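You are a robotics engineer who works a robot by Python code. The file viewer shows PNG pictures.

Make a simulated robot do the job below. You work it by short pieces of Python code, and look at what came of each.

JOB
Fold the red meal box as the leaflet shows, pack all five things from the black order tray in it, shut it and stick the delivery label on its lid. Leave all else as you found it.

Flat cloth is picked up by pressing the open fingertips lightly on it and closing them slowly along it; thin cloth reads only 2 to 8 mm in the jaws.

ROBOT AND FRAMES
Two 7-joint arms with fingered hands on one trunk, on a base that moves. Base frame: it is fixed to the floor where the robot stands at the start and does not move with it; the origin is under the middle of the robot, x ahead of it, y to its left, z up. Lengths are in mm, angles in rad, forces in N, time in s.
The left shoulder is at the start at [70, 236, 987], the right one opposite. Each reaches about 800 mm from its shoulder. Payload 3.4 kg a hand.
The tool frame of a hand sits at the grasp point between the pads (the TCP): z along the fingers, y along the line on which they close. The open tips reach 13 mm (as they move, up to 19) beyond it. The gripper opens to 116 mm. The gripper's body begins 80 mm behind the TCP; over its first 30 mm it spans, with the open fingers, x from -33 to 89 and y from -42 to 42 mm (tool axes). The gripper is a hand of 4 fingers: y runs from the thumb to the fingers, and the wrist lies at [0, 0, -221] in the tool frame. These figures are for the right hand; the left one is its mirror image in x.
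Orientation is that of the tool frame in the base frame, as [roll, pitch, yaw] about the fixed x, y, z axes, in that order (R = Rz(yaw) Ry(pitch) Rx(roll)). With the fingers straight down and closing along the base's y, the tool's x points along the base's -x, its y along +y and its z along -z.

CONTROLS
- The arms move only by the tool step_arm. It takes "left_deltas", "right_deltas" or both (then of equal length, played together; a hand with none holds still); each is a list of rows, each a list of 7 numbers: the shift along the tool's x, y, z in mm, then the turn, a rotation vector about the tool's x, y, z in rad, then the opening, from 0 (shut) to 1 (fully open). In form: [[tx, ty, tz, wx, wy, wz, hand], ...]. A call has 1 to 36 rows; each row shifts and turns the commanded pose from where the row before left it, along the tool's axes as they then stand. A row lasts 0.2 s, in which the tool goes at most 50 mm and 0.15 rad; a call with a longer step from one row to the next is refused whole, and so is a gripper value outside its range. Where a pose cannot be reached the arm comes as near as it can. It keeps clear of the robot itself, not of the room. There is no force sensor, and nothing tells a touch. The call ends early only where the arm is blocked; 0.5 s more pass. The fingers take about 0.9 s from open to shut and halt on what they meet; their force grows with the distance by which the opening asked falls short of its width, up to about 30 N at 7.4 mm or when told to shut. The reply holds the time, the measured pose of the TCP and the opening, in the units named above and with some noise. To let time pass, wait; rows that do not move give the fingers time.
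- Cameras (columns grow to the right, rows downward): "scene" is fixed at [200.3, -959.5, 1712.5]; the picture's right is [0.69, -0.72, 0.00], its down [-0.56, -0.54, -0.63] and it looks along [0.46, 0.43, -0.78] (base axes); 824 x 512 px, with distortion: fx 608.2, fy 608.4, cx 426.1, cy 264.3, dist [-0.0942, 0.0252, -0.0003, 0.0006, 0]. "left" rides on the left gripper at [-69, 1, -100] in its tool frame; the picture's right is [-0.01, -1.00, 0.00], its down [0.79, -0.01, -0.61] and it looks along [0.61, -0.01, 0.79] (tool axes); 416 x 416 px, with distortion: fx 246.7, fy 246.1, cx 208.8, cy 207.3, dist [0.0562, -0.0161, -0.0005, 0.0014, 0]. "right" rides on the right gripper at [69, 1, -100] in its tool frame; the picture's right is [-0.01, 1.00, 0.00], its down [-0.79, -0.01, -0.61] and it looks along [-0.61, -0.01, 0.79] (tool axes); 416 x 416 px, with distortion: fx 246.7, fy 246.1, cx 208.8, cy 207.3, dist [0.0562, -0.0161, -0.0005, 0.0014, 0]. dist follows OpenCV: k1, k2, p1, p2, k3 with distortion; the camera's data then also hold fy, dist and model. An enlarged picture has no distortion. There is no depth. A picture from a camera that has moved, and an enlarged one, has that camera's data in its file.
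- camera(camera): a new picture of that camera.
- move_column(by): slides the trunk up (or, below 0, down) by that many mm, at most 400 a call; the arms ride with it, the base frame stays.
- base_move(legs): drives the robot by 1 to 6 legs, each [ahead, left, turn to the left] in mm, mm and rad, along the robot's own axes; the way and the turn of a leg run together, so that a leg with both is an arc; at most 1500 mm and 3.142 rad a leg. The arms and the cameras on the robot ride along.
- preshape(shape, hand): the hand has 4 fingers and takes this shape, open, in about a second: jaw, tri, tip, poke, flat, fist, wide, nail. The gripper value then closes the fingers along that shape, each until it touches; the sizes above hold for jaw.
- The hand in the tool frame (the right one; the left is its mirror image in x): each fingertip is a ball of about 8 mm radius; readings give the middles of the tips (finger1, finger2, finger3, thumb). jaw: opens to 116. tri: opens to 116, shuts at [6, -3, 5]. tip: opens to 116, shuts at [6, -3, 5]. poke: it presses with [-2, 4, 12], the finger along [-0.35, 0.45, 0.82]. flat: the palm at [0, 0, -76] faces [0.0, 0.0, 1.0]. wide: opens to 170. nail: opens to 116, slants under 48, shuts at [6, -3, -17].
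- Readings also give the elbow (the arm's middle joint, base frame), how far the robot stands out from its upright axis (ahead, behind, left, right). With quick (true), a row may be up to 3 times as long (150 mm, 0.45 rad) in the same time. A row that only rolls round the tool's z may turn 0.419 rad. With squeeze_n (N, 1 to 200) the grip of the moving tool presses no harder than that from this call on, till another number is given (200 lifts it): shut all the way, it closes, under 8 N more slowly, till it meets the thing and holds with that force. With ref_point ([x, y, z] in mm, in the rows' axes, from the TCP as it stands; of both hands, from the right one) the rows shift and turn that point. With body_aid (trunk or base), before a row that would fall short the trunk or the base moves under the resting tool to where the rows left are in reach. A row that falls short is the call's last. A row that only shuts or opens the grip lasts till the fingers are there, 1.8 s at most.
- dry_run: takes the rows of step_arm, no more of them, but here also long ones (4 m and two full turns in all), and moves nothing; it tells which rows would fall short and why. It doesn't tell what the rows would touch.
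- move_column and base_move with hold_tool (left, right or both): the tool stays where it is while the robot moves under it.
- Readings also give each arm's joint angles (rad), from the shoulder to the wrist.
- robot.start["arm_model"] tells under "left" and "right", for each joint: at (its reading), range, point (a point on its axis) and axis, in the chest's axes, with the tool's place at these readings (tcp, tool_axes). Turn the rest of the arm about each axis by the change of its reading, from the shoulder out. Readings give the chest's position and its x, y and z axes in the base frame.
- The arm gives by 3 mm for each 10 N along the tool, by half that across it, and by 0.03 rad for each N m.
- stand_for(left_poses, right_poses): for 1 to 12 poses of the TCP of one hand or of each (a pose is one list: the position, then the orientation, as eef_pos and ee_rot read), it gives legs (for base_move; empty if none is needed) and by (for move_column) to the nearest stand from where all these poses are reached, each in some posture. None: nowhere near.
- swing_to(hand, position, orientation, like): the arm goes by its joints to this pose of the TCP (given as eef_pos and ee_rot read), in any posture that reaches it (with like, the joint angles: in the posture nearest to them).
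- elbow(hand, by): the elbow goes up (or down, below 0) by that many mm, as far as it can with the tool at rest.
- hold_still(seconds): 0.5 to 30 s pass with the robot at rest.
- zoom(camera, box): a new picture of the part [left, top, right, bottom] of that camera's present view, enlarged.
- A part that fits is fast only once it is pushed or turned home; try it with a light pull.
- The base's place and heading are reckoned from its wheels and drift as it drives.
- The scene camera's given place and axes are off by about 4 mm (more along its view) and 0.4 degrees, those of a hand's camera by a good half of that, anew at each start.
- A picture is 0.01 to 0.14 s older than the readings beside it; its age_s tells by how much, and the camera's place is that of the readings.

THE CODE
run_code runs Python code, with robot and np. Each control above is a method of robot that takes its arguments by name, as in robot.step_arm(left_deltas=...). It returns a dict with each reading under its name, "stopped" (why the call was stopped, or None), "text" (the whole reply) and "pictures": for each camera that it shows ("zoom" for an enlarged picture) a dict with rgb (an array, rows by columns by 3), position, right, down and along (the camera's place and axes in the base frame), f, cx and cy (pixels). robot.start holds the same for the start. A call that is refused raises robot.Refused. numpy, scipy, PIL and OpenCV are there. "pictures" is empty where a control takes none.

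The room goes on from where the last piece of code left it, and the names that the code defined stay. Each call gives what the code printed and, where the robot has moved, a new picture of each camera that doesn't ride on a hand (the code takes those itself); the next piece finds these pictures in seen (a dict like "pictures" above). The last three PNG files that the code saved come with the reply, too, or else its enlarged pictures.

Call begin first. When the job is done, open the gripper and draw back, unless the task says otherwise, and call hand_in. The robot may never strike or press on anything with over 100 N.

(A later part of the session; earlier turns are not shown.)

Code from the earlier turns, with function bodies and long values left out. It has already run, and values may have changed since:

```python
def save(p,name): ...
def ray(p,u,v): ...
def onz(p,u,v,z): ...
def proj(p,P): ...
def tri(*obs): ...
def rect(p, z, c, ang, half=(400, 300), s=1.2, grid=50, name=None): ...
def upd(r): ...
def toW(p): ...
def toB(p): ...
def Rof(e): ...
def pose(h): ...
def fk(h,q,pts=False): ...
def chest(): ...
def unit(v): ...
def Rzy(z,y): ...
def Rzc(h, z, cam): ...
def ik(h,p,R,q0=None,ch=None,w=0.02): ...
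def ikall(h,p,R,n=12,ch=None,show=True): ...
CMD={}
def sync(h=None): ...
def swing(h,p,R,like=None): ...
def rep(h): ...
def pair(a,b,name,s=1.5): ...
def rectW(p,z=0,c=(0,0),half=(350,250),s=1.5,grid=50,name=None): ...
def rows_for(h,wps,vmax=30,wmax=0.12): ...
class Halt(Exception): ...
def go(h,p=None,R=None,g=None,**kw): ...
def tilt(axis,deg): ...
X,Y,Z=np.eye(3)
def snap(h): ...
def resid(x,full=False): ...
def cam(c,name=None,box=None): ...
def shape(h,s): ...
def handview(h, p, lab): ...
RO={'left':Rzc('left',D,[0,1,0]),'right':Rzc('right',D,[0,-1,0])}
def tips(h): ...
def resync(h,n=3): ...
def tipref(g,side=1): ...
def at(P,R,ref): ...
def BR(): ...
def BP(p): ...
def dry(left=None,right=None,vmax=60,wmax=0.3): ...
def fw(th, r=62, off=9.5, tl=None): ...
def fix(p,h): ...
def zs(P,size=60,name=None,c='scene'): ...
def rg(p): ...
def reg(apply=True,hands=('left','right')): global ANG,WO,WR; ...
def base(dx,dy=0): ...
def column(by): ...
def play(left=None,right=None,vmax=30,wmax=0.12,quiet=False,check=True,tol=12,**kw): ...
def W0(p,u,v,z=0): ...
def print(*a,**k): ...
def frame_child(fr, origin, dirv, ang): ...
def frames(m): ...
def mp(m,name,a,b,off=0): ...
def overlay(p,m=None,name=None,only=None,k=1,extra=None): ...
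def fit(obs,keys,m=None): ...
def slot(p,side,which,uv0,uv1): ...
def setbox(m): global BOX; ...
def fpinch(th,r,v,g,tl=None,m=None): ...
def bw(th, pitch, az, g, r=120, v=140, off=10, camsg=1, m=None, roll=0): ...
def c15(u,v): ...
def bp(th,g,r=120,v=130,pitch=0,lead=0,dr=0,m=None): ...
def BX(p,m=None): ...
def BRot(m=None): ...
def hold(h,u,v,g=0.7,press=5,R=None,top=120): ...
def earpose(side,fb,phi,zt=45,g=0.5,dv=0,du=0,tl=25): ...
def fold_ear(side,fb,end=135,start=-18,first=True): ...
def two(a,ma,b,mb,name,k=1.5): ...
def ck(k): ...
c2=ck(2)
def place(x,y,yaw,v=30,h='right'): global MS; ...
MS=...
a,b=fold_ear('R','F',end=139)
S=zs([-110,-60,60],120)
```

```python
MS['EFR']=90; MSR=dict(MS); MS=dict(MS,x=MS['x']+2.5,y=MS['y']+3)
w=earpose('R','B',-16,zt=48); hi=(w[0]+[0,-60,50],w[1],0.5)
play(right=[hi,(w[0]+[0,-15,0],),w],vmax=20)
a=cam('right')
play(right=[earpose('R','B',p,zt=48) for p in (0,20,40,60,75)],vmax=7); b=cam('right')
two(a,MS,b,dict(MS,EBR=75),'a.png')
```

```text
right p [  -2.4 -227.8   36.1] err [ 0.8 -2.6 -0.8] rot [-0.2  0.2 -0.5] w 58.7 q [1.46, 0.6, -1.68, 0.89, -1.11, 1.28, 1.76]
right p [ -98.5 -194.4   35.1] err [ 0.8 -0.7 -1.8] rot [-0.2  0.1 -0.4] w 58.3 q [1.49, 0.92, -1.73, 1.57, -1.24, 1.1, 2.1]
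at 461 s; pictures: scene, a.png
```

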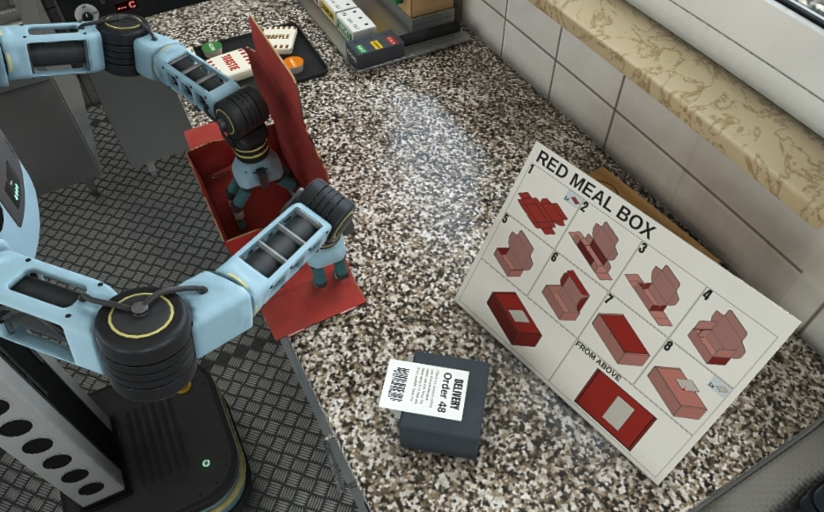

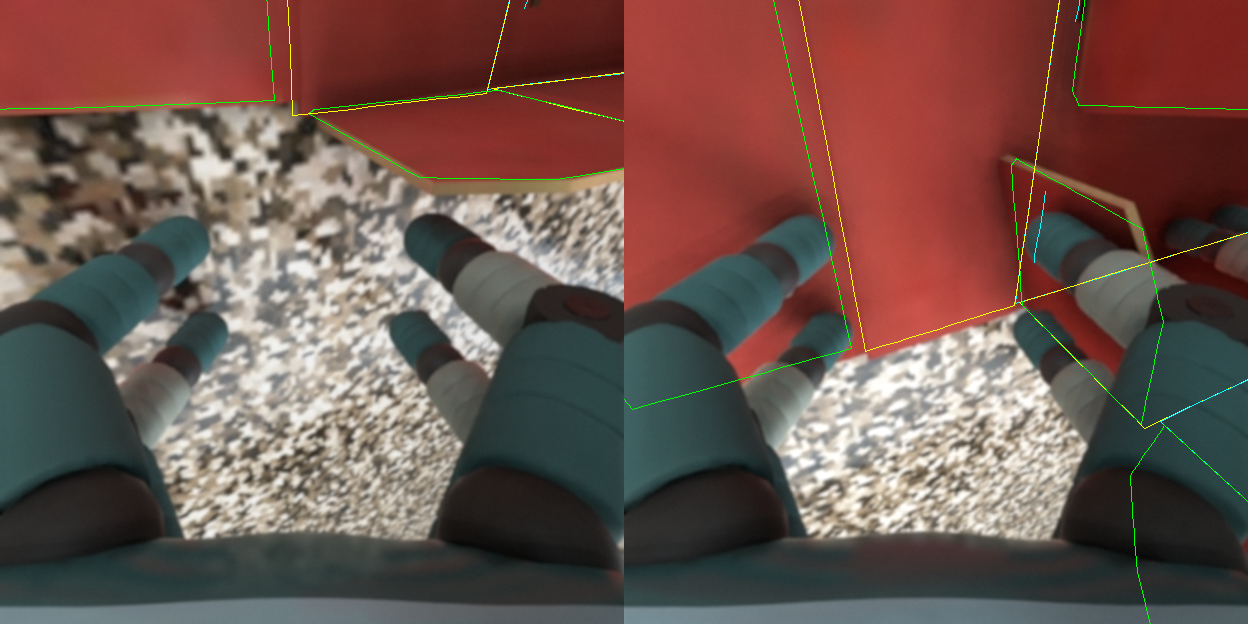

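```python
play(right=[earpose('R','B',p,zt=48) for p in (90,100,110)],vmax=5); a=cam('right')
e=pose('right')[0]-CMD['right'][0]
if np.linalg.norm(e[:2])<4.5:
    play(right=[earpose('R','B',p,zt=48) for p in (120,130,138)],vmax=5); a=cam('right')
    play(right=[earpose('R','B',p,zt=48) for p in (115,100)]+[earpose('R','B',90.1,zt=48,dv=25)],vmax=12,quiet=True)
    play(right=[(CMD['right'][0]+[-10,-50,70],),([-140,-270,160],tilt(X,25)@RO['right'],0.6)],quiet=True)
b=cam('right'); two(a,dict(MS,EBR=138),b,dict(MS,EBR=90),'a.png',k=2)
```

```text
right p [-110.1 -159.5   34.7] err [ 1.4  1.  -2.2] rot [-0.2  0.2 -0.4] w 58.1 q [1.49, 0.88, -1.74, 1.64, -1.29, 1.07, 2.22]
right p [-110.2 -134.9   35. ] err [ 1.3 -1.2 -1.9] rot [-0.2  0.1 -0.4] w 58.8 q [1.49, 0.82, -1.74, 1.65, -1.31, 1.05, 2.28]
at 470 s; pictures: scene, a.png
```

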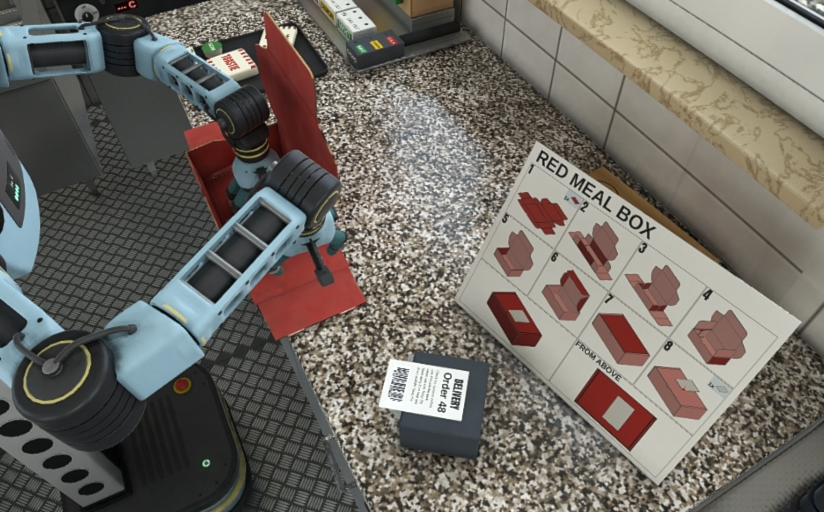

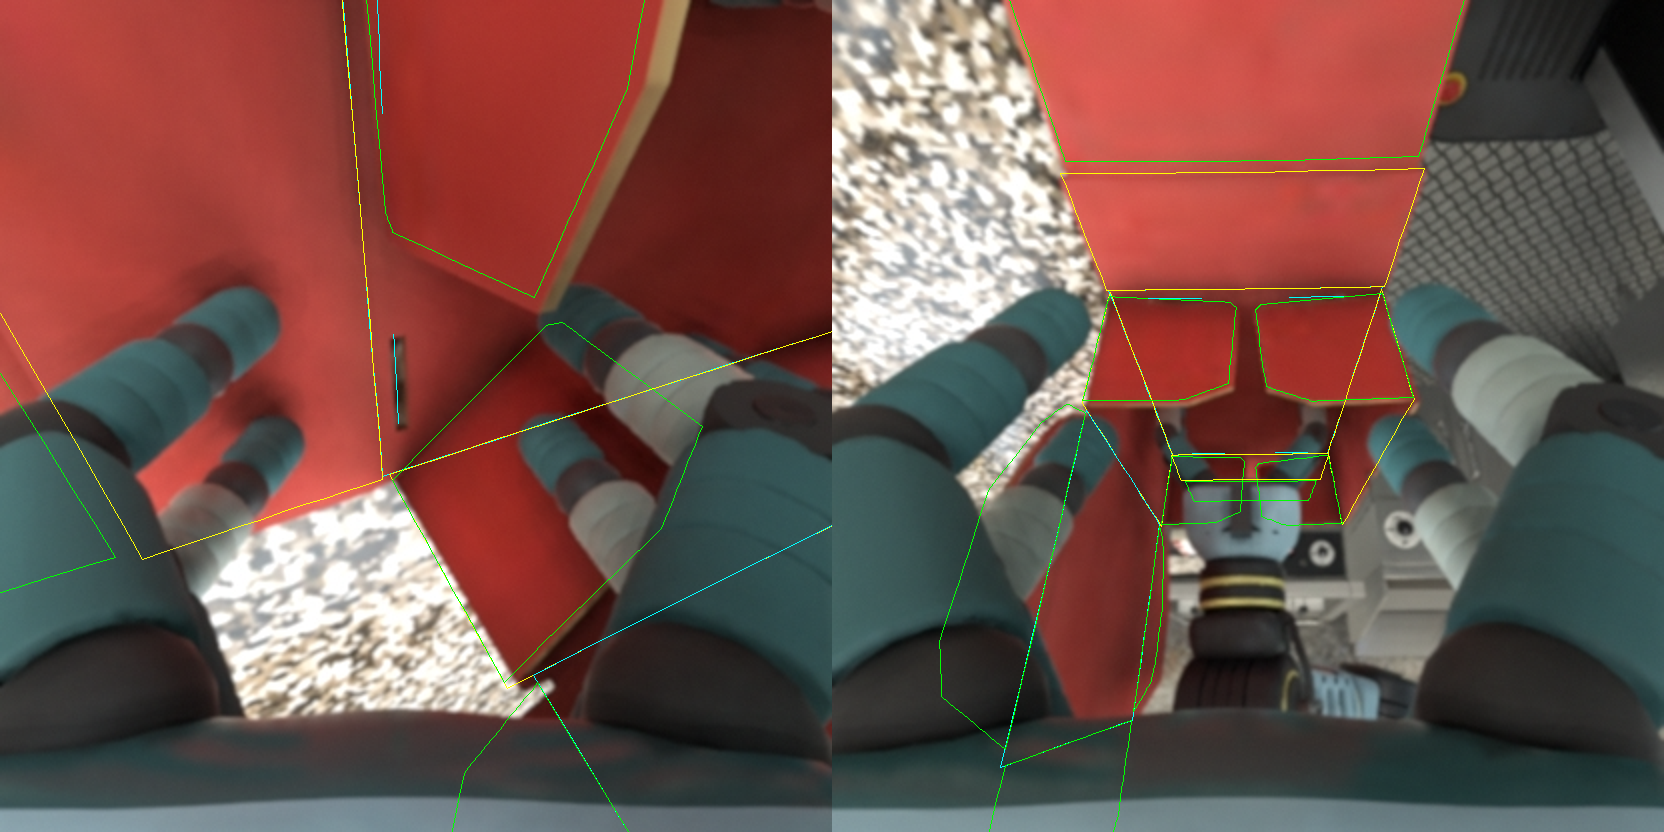

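```python
MS=fit([(b,c2(1234-832,390),'EBR',82,63.5),(b,c2(1083-832,403),'EBR',0,80),(b,c2(1270-832,393),'EFR',82,63.5),(b,c2(1413-832,402),'EFR',0,80),(b,c2(1239-832,307),'EBR',82,7),(b,c2(1256-832,312),'EFR',82,7)],['F','B','EFR','EBR'],dict(MS,EBR=92))
play(right=[([-230,-330,150],tilt(X,35)@RO['right'],0.6)],quiet=True)
S=zs([-70,-60,170],110); overlay(S,name='a.png'); save(S,'b.png')
```

```text
{'F': 83.5, 'B': 87.0, 'EFR': 91.9, 'EBR': 93.3} res [-1.7 -2.2  1.1 -1.  -1.2 -1.3  1.1 -2.4 -1.3  1.8 -0.1  1.2]
at 472 s; pictures: scene, a.png, b.png
```

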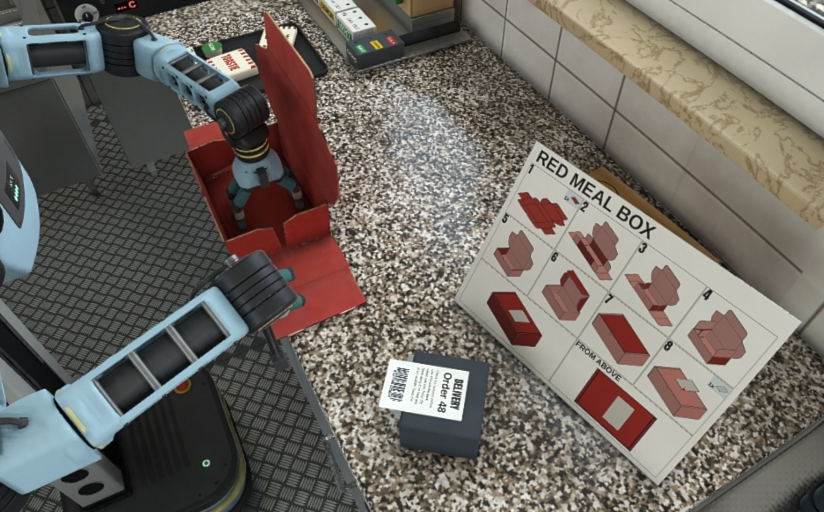

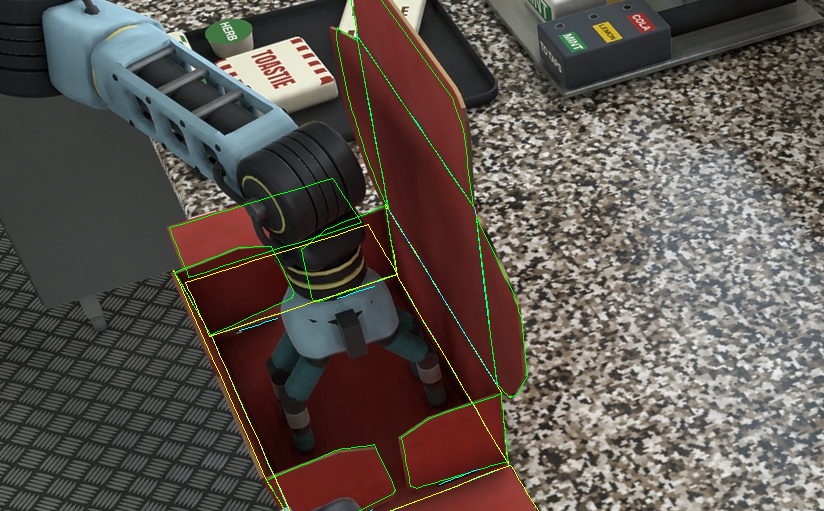

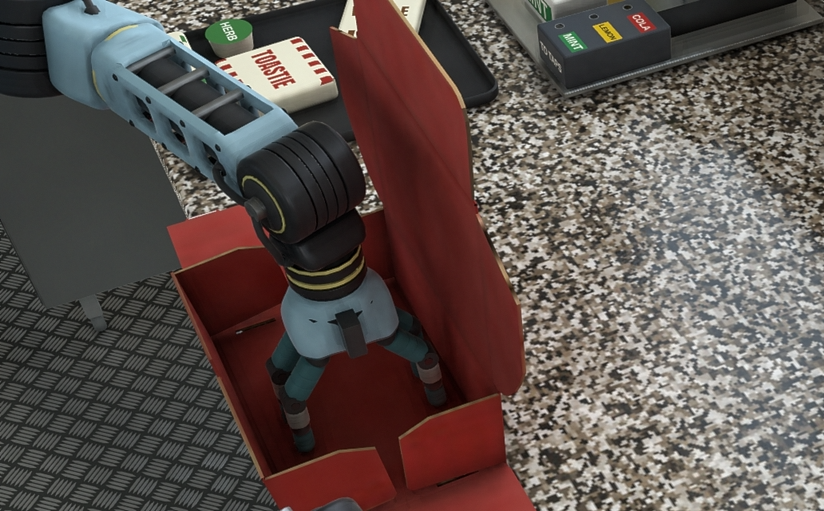

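```python
play(left=[(CMD['left'][0]+[0,0,20],),(BX([5,50,35]),)],quiet=True,vmax=15)
play(left=[(BX([5,50,22]),),(BX([5,50,10]),)],vmax=5)
def sp(side,v,z,pitch,g,uc=0,pair='outer'):
    sg=1 if side=='L' else -1; h='left' if sg>0 else 'right'; p=np.radians(pitch)
    R=BRot()@Rzc(h,[0,-sg*np.cos(p),-np.sin(p)],[-1,0,0])
    out=BRot()@np.array([0,sg*np.sin(p),-np.cos(p)]); sd=1 if R[:,1]@out>0 else -1
    if pair=='inner': sd=-sd
    return (at(BX([uc,sg*v,z]),R,tipref(g,sd)),R,g)
def arcA(side,th,pitch,g=0.4,r=148,uc=0):
    t=np.radians(th); return sp(side,134.6+r*np.cos(t)+10*np.sin(t),1.3+r*np.sin(t)-10*np.cos(t),pitch,g,uc)
def arcB(side,ph,pitch,g,r=62,uc=0):
    t=np.radians(ph); return sp(side,132-r*np.sin(t)+10*np.cos(t),84+r*np.cos(t)+10*np.sin(t),pitch,g,uc)
UC=-232-MS['x']
p0=[sp('R',335,60,32,.4,UC),sp('R',330,-10,32,.4,UC),sp('R',284,-11,32,.4,UC)]
p1=[arcA('R',5,32,uc=UC),arcA('R',14,32,uc=UC),arcA('R',16,32,uc=-10)]
p2=[arcA('R',t,p,uc=-10) for t,p in ((30,32),(45,33),(60,35),(75,38),(90,42))]
p3=[arcB('R',t,p,g,uc=-10) for t,p,g in ((20,46,.4),(45,55,.3),(70,65,.2),(90,72,.15),(110,80,.15))]
dry(right=p0+p1+p2+p3)
play(right=p0[:1],quiet=True); resync('right',2); play(right=p0[:2],vmax=12); print(tips('right'))
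c=cam('right'); overlay(c,name='b.png',k=1.5); zs([-215,-310,0],60,'a.png');
```

```text
left p [-133.6   54.5   16.8] err [-1.1  1.5  6.8] rot [-0.2  0.  -0.4] w 99.0 q [1.3, 0.45, -1.49, 1.6, -1.82, 1.53, 1.14]
right 23 every row is in reach
right fingertips at the last pose, as now bent (base frame): [[542.0, -170.0, 958.0], [579.0, -182.0, 959.0], [553.0, -261.0, 944.0], [518.0, -250.0, 944.0]]
right p [-233.5 -313.    19.2] err [-1.5  1.7  0.1] rot [ 0.1 -0.1  0. ] w 46.3 q [1.15, 1.47, -1.72, 1.61, -0.5, 1.16, 1.14]
[[-252.3 -292.4   43.4]
 [-214.5 -292.4   43.3]
 [-214.8 -325.5   -9.1]
 [-251.9 -325.4   -9.5]]
at 482 s; pictures: scene, b.png, a.png
```

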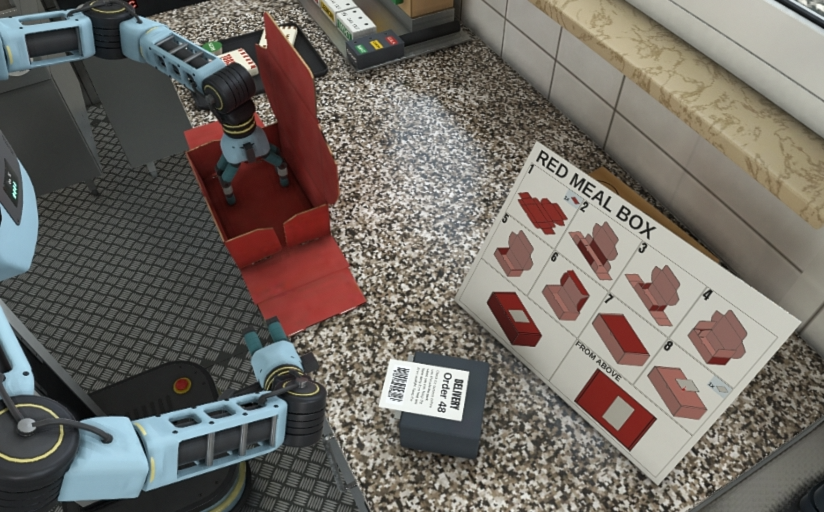

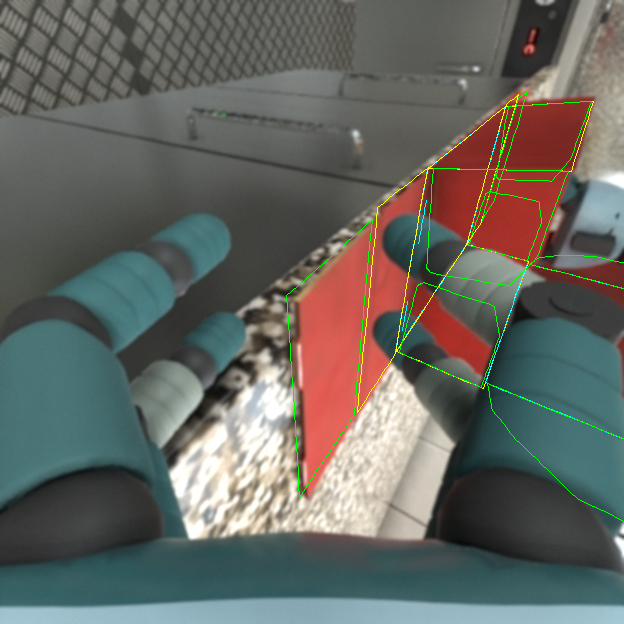

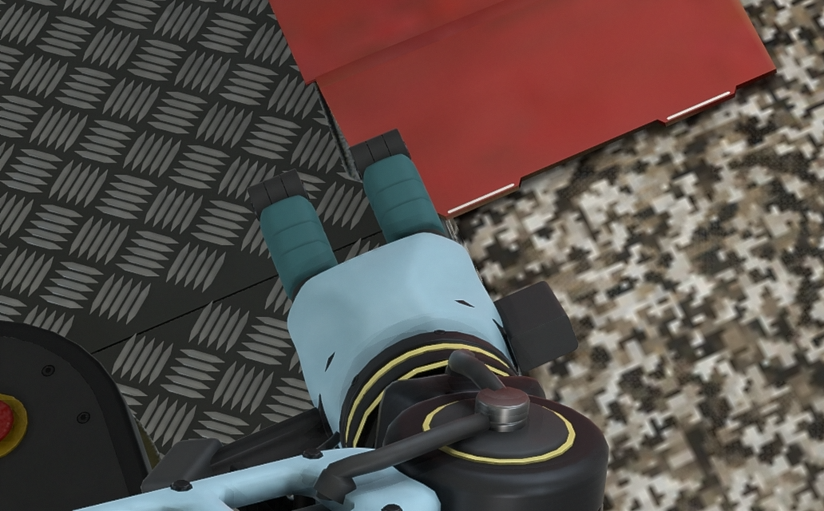

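```python
UC+=2
play(right=[sp('R',330,-11,32,.4,UC),sp('R',284,-11,32,.4,UC)],vmax=8)
play(right=[arcA('R',5,32,uc=UC),arcA('R',14,32,uc=UC)],vmax=6)
a=cam('right')
play(right=[arcA('R',16,32,uc=-10)],vmax=10)
b=cam('right'); two(a,dict(MS,SR=12),b,dict(MS,SR=14),'b.png'); zs([-150,-200,30],100,'a.png');
```

```text
right p [-230.5 -268.    19. ] err [-0.5  0.7  0.9] rot [-0.1 -0.2 -0.1] w 46.3 q [1.14, 1.44, -1.71, 1.72, -0.53, 1.03, 1.22]
right p [-231.5 -265.2   57.9] err [-1.5  0.1  1.4] rot [-0.1 -0.1 -0.1] w 46.3 q [1.19, 1.51, -1.66, 1.82, -0.57, 1.07, 1.33]
right p [-147.5 -263.5   63.5] err [-0.   0.8  1.9] rot [ 0.1 -0.1 -0. ] w 46.3 q [1.23, 1.24, -1.59, 1.48, -0.56, 1.18, 1.38]
at 488 s; pictures: scene, b.png, a.png
```

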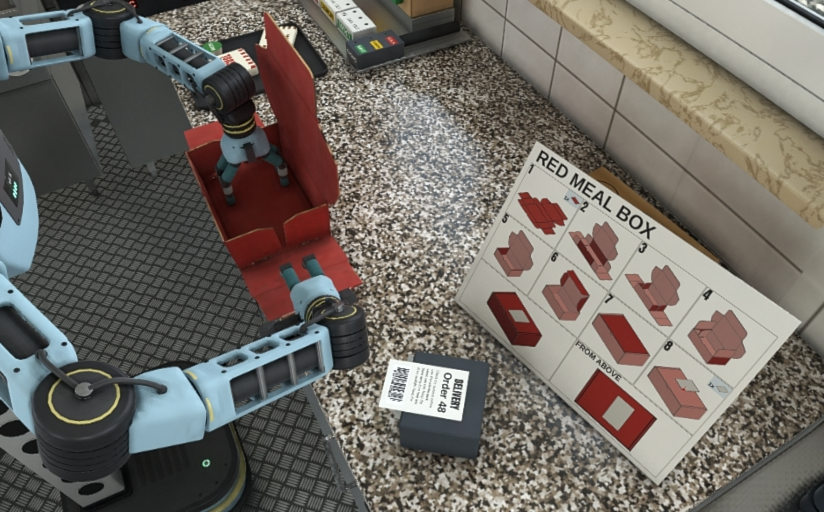

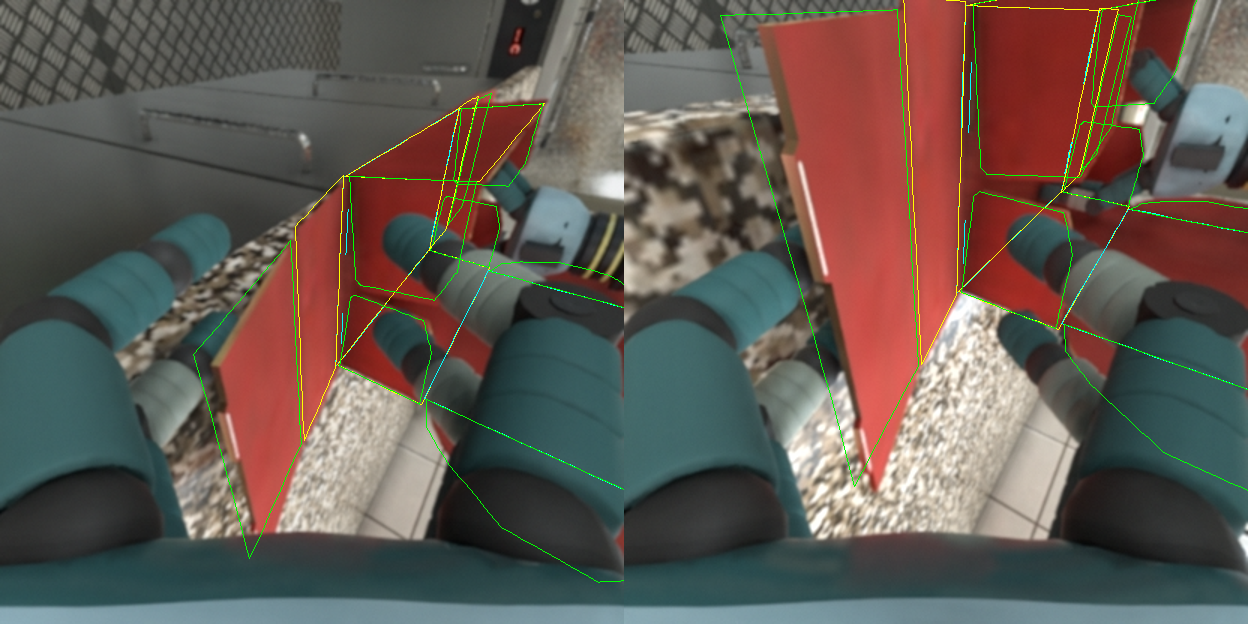

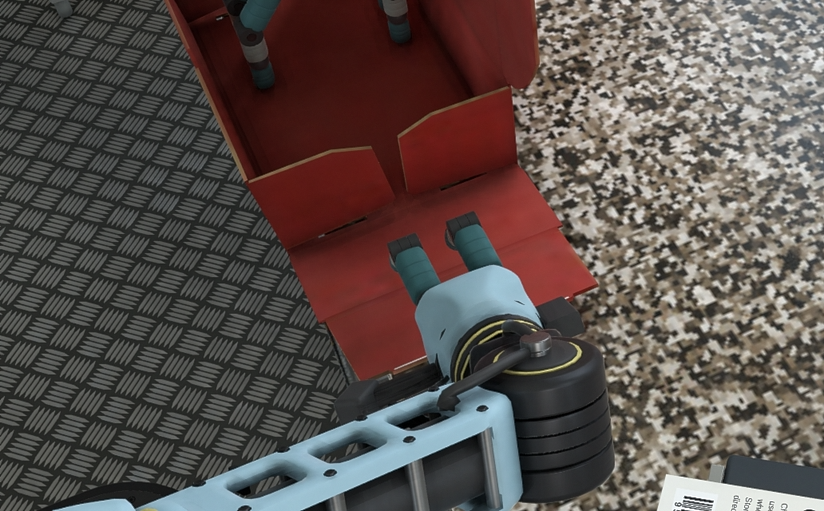

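```python
play(right=[arcA('R',t,p,uc=-10,r=144) for t,p in ((30,32),(45,33),(60,35))],vmax=9); a=cam('right')
play(right=[arcA('R',t,p,uc=-10,r=144) for t,p in ((75,38),(90,42))],vmax=8); b=cam('right')
two(a,dict(MS,SR=52,IR=18),b,dict(MS,SR=80,IR=22),'b.png'); S=zs([-140,-120,80],100); overlay(S,dict(MS,SR=80,IR=22),'a.png');
```

```text
right p [-147.3 -198.1  150. ] err [0.2 0.3 0.6] rot [ 0.1  0.2 -0.1] w 46.6 q [1.48, 1.25, -1.61, 1.74, -0.68, 1.1, 1.76]
right p [-147.9 -124.7  174.3] err [-0.4 -0.3  2.5] rot [ 0.   0.2 -0. ] w 46.4 q [1.6, 1.1, -1.62, 1.86, -0.87, 1.02, 2.11]
at 494 s; pictures: scene, b.png, a.png
```

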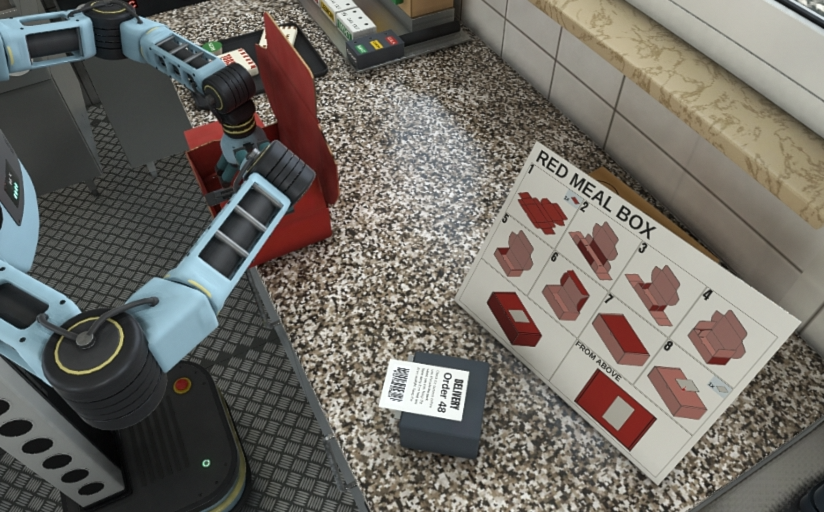

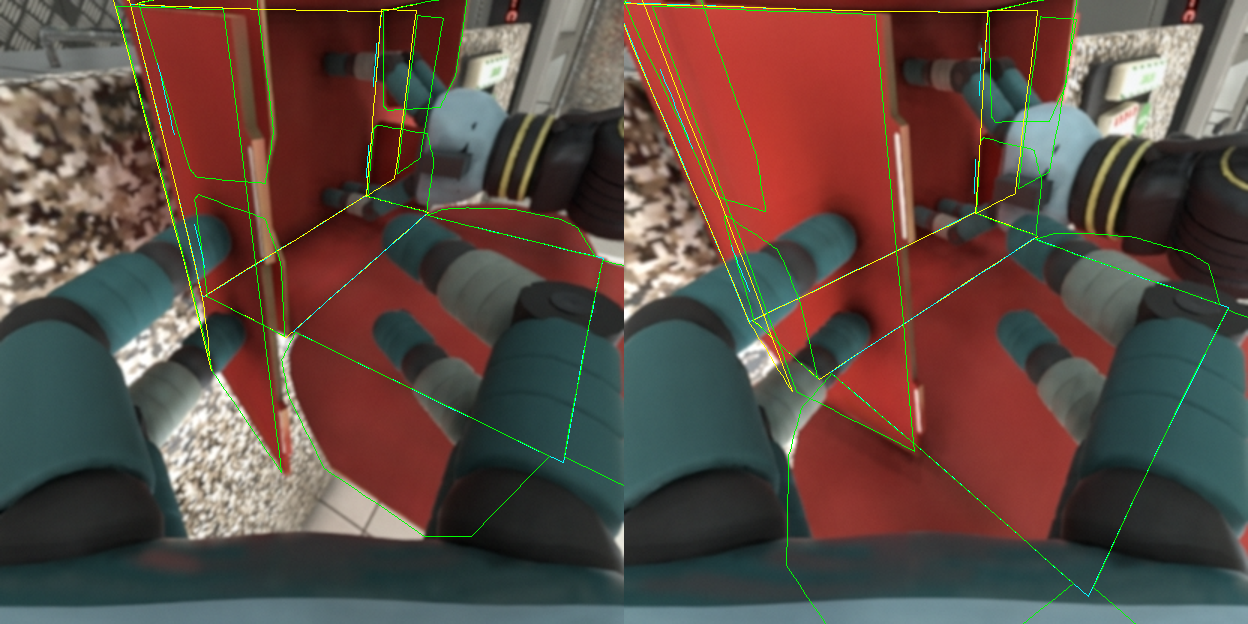

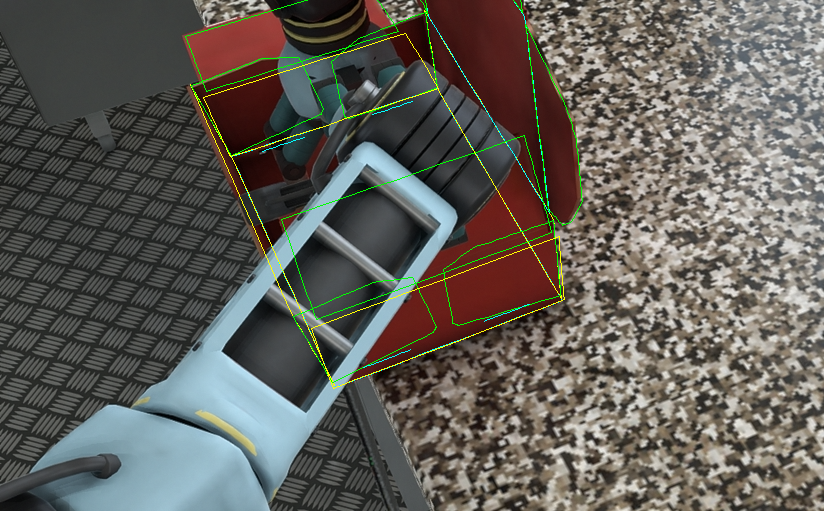

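```python
play(right=[arcB('R',t,p,g,uc=-10) for t,p,g in ((20,46,.4),(45,53,.3),(70,60,.2))],vmax=7,wmax=0.08); a=cam('right')
play(right=[arcB('R',t,p,g,uc=-10) for t,p,g in ((90,66,.15),(112,70,.15))],vmax=7,wmax=0.08); b=cam('right')
two(a,dict(MS,SR=90,IR=70),b,dict(MS,SR=90,IR=110),'b.png'); S=zs([-140,-120,80],100); overlay(S,dict(MS,SR=90,IR=110),'a.png');
```

```text
right p [-147.   -58.7  132. ] err [0.5 0.9 3.3] rot [ 0.1  0.1 -0.1] w 22.3 q [1.71, 0.78, -1.75, 1.84, -1.2, 1.02, 2.52]
right p [-147.8  -51.9   83.3] err [-0.3  1.9  2.8] rot [ 0.1  0.3 -0.1] w 17.8 q [1.74, 0.63, -1.87, 1.78, -1.3, 1.03, 2.62]
at 499 s; pictures: scene, b.png, a.png
```

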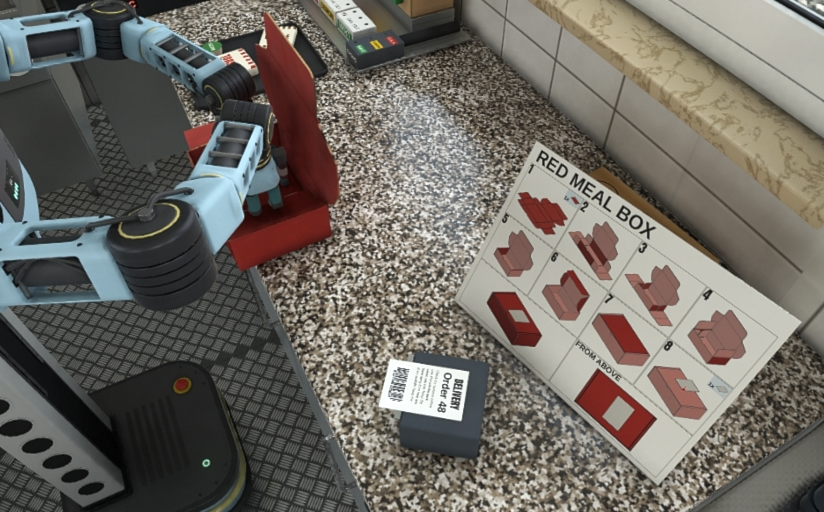

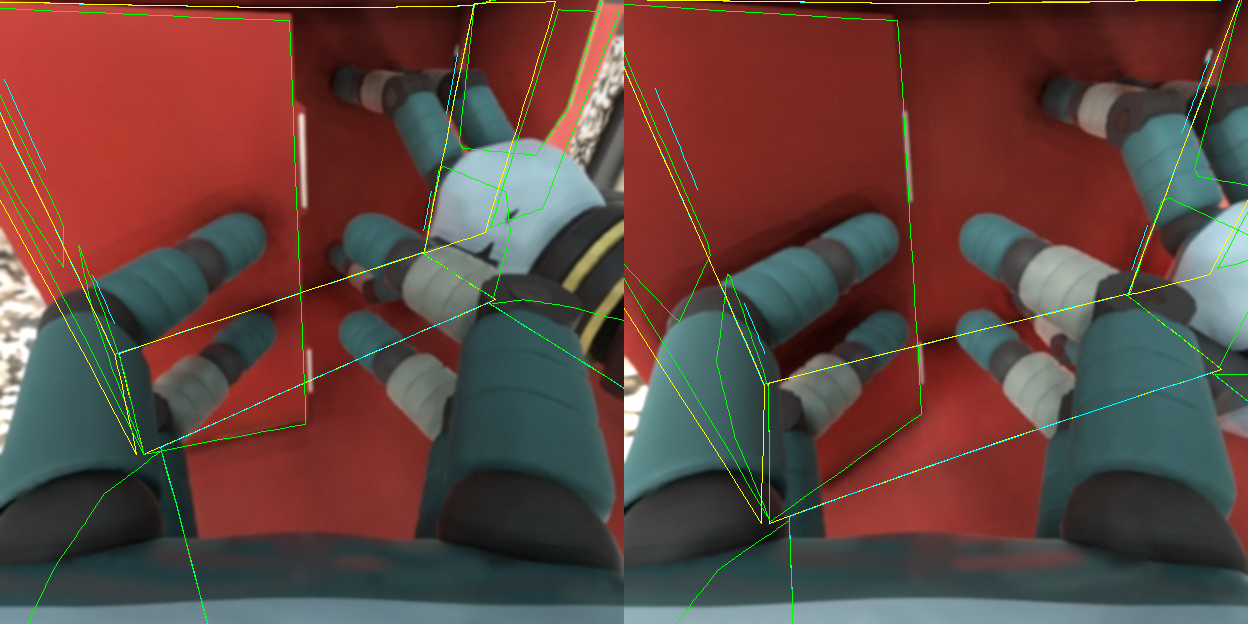

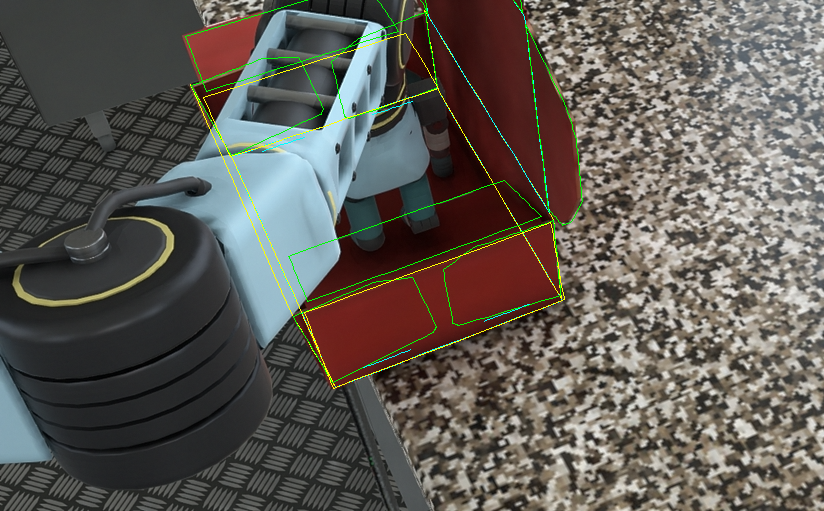

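```python
play(right=[sp('R',76,100,66,.15,-10),sp('R',100,140,60,.15,-10),sp('R',125,175,55,.3,-10),sp('R',170,190,55,.5,-10)],vmax=12,wmax=0.08)
b=cam('right'); overlay(b,dict(MS,SR=60,IR=65),'b.png',k=2); S=zs([-140,-120,80],100); overlay(S,dict(MS,SR=60,IR=65),'a.png');
```

```text
right p [-148.4 -139.3  216.5] err [-0.9  0.2  1.2] rot [ 0.2  0.1 -0.1] w 56.9 q [1.81, 1.03, -1.64, 1.84, -0.98, 1.24, 2.33]
at 503 s; pictures: scene, b.png, a.png
```

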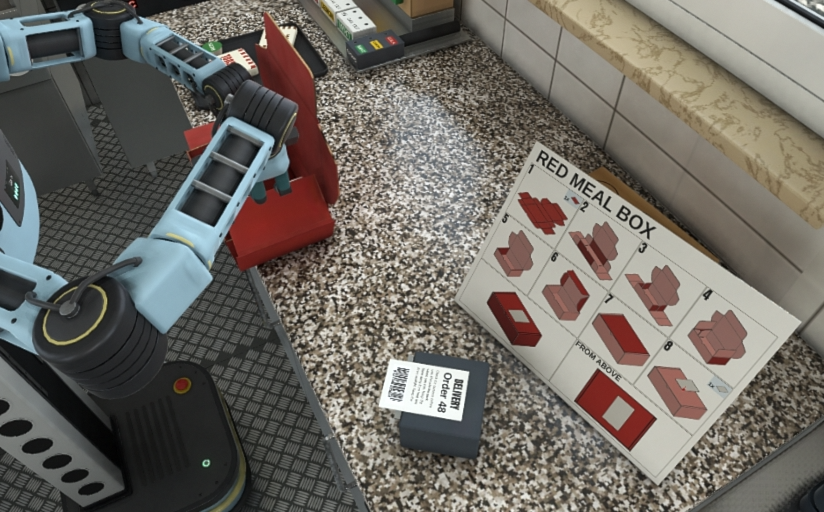

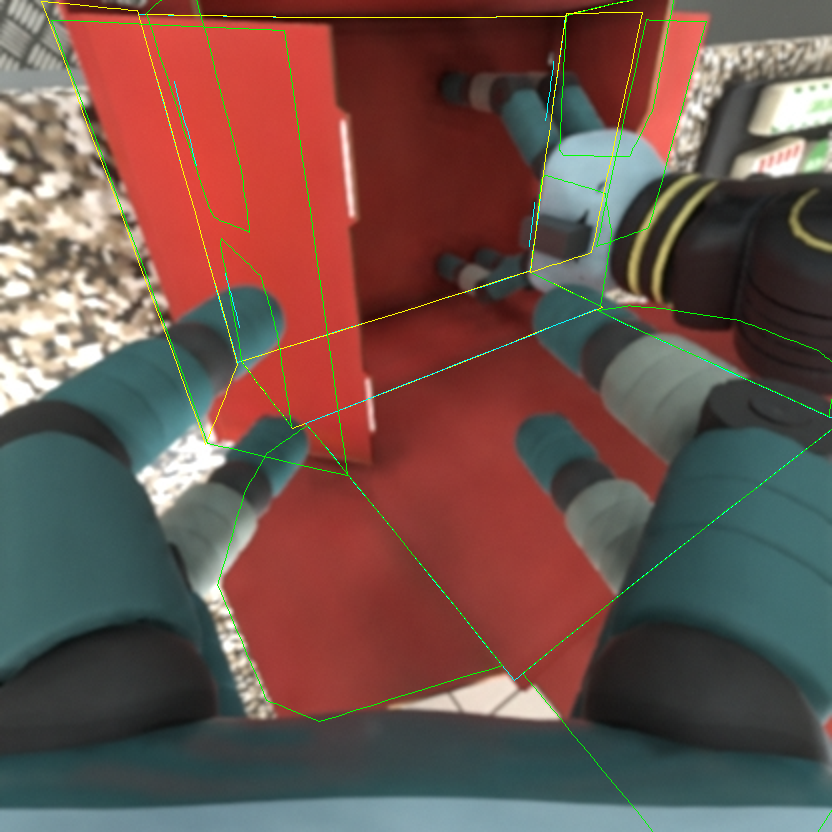

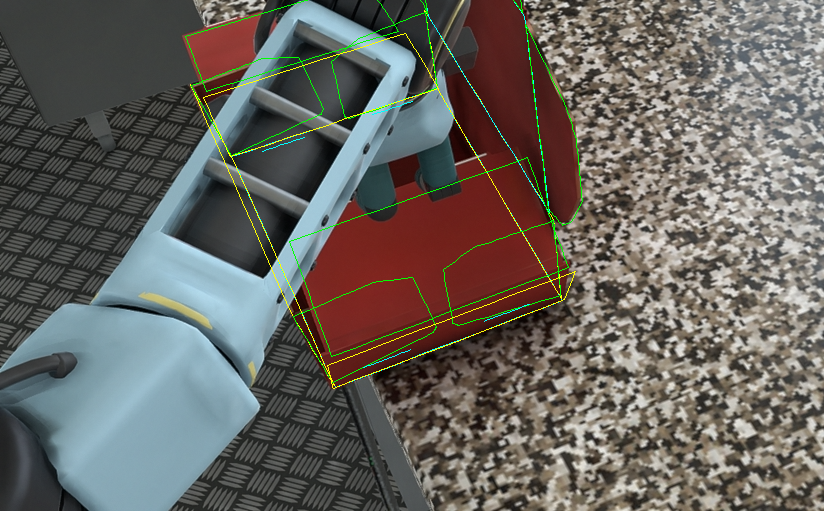

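```python
fit([(b,c2(331,27),'IR',80,-81.5),(b,c2(371,463),'IR',80,81.5)],['SR','IR'],dict(MS,SR=66,IR=73))
def strad(side,outer,inner,uc=-5,g=None):
    o=np.array(outer,float);i=np.array(inner,float); d=np.linalg.norm(i-o); gg=(d-16)/116
    pitch=np.degrees(np.arctan2(o[0]-i[0],i[1]-o[1])); w=sp(side,o[0],o[1],pitch,gg,uc)
    return (w[0],w[1],gg if g is None else g)
cfg=[((225,85),(165,190)),((182,50),(125,150)),((170,48),(118,137)),((157,50),(96,126)),((145,50),(76,112)),((145,50),(69,93)),((145,49),(70,72)),((145,45),(74,58)),((145,42),(81,47)),((145,35),(90,37)),((145,29),(100,29))]
dry(right=[strad('R',*c_) for c_ in cfg])
play(right=[strad('R',*c_) for c_ in cfg[:3]],vmax=14,wmax=0.1); a=cam('right')
play(right=[strad('R',*c_) for c_ in cfg[3:5]],vmax=7,wmax=0.07); b=cam('right')
two(a,dict(MS,SR=66,IR=73),b,dict(MS,SR=90,IR=73),'b.png'); S=zs([-140,-120,80],100); overlay(S,dict(MS,SR=90,IR=73),'a.png');
```

```text
{'SR': 65.9, 'IR': 64.4} res [-0.3  1.8  0.5 -0. ]
right 12 every row is in reach
right fingertips at the last pose, as now bent (base frame): [[523.0, -242.0, 909.0], [559.0, -253.0, 909.0], [538.0, -322.0, 909.0], [501.0, -310.0, 910.0]]
right p [-142.1 -145.    97.1] err [0.4 0.3 2.1] rot [0.4 0.3 0.1] w 86.4 q [1.35, 1.12, -1.66, 1.7, -0.59, 0.92, 1.62]
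right p [-143.9 -111.2   85.7] err [-1.4 -0.4  1. ] rot [0.1 0.3 0.2] w 78.3 q [1.57, 0.98, -1.81, 1.81, -0.98, 0.87, 2.09]
at 508 s; pictures: scene, b.png, a.png
```

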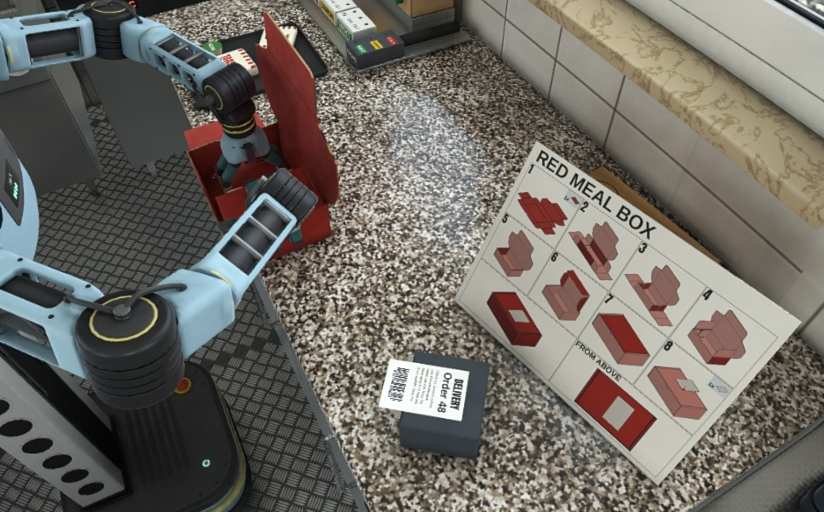

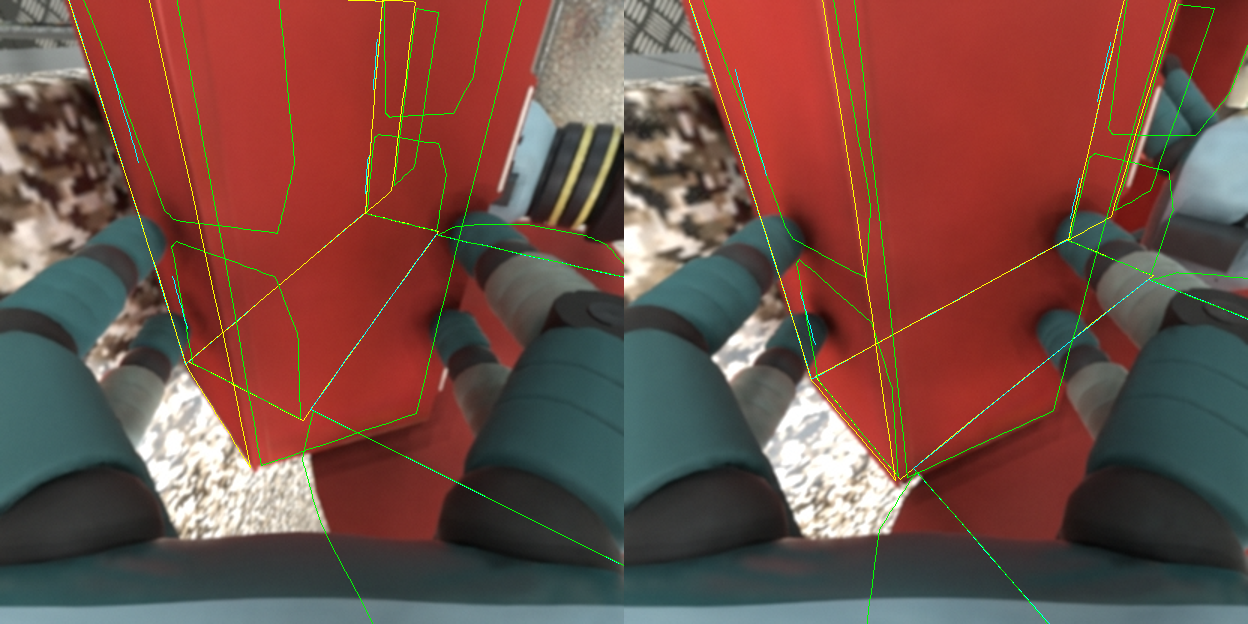

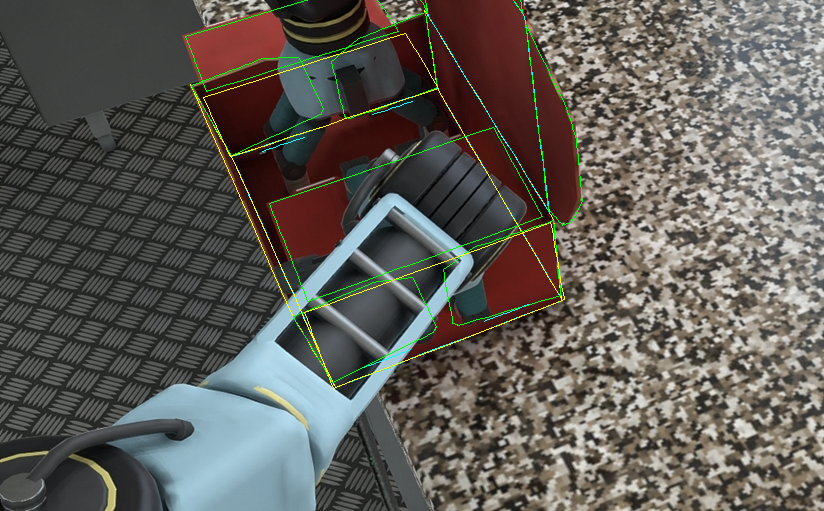

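```python
play(right=[strad('R',*c_) for c_ in cfg[5:9]],vmax=7,wmax=0.07); a=cam('right'); print(tips('right'))
play(right=[strad('R',*c_) for c_ in cfg[9:]],vmax=5,wmax=0.05); b=cam('right'); print(tips('right'))
two(a,dict(MS,SR=90,IR=135),b,dict(MS,SR=90,IR=160),'b.png'); c=cam('left'); overlay(c,dict(MS,SR=90,IR=160),'a.png',k=2);
```

```text
right p [-142.7 -111.4   53.7] err [-0.2 -1.   4.2] rot [-0.1  0.  -0.3] w 43.4 q [1.82, 0.56, -2.04, 1.75, -1.37, 1.14, 2.66]
[[-161.9  -83.5   51.7]
 [-123.2  -83.6   51.4]
 [-124.1 -139.9   47.3]
 [-160.5 -140.5   46.8]]
right p [-141.5 -117.7   38. ] err [1.  1.8 4. ] rot [ 0.1 -0.  -0.3] w 28.9 q [1.81, 0.52, -2.08, 1.73, -1.41, 1.16, 2.69]
[[-160.4 -100.1   35.1]
 [-122.  -101.    34.6]
 [-122.3 -137.7   34.7]
 [-161.  -138.3   34.9]]
at 512 s; pictures: scene, b.png, a.png
```

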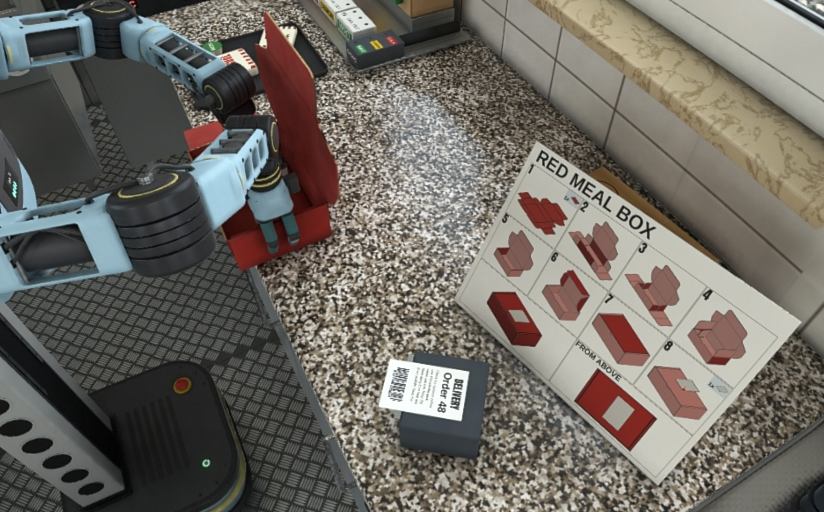

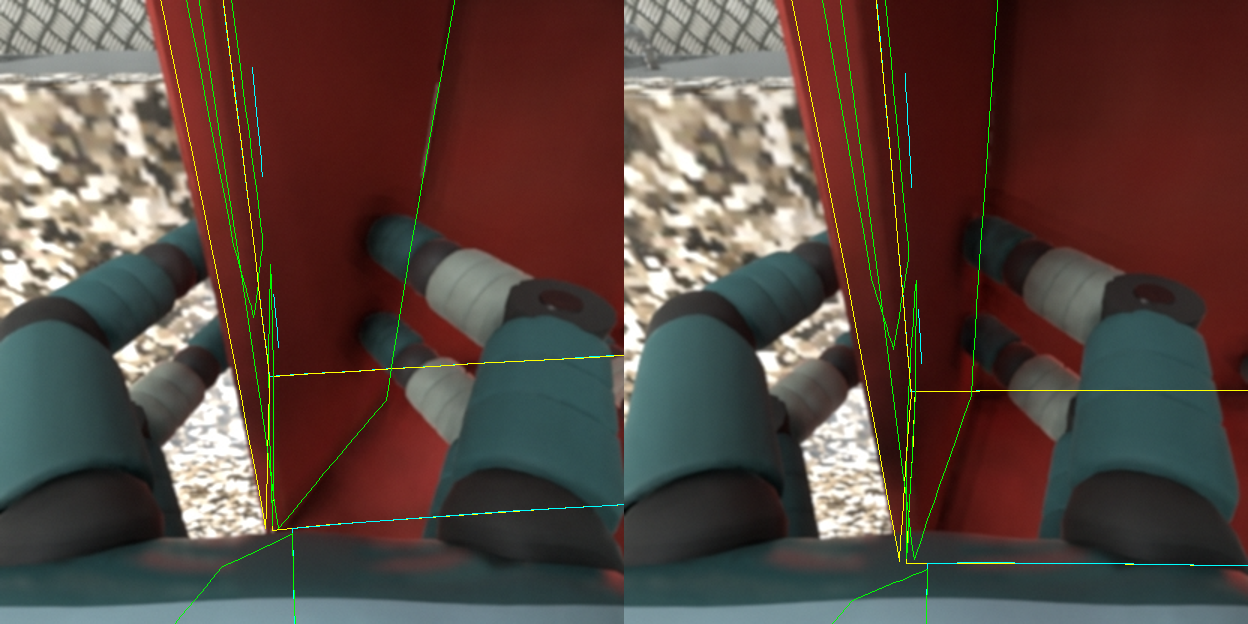

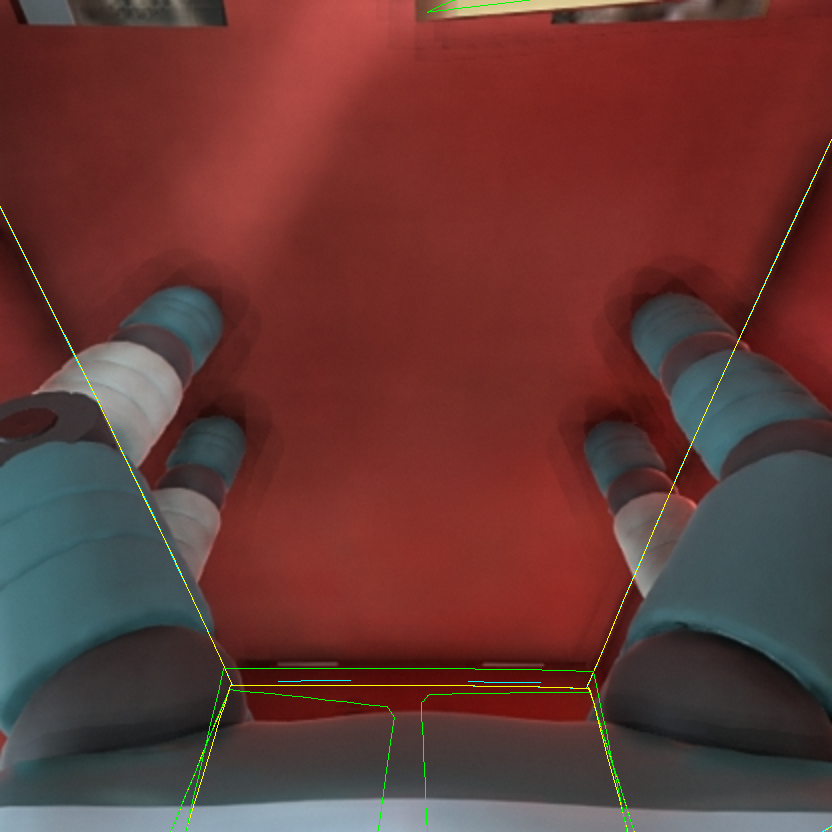

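```python
play(right=[strad('R',(146,24),(109,24)),strad('R',(146,22),(118,22))],vmax=3,wmax=0.05); print(tips('right'))
a=cam('left',box=[120,280,300,416])
play(right=[(None,None,0.0)]); print(tips('right'))
b=cam('left',box=[120,280,300,416]); pair(a,b,'a.png',1.5); c=cam('right'); overlay(c,dict(MS,SR=90,IR=180),'b.png',k=1.5);
```

```text
right p [-142.6 -123.3   37. ] err [-0.1  5.7 10. ] rot [ 0.4 -0.2 -0.4] w 25.7 q [1.81, 0.54, -2.08, 1.73, -1.42, 1.15, 2.68]
[[-161.9 -110.3   36.3]
 [-123.3 -110.9   35.8]
 [-123.5 -138.6   35.1]
 [-161.6 -138.6   34.5]]
right p [-141.8 -127.5   34. ] err [0.7 1.5 7. ] rot [ 0.1 -0.  -0.5] w 23.5 q [1.81, 0.54, -2.09, 1.73, -1.42, 1.15, 2.68]
[[-159.7 -120.6   33.8]
 [-122.6 -119.9   33.9]
 [-123.1 -138.2   34.1]
 [-160.9 -139.9   33.5]]
at 515 s; pictures: scene, a.png, b.png
```

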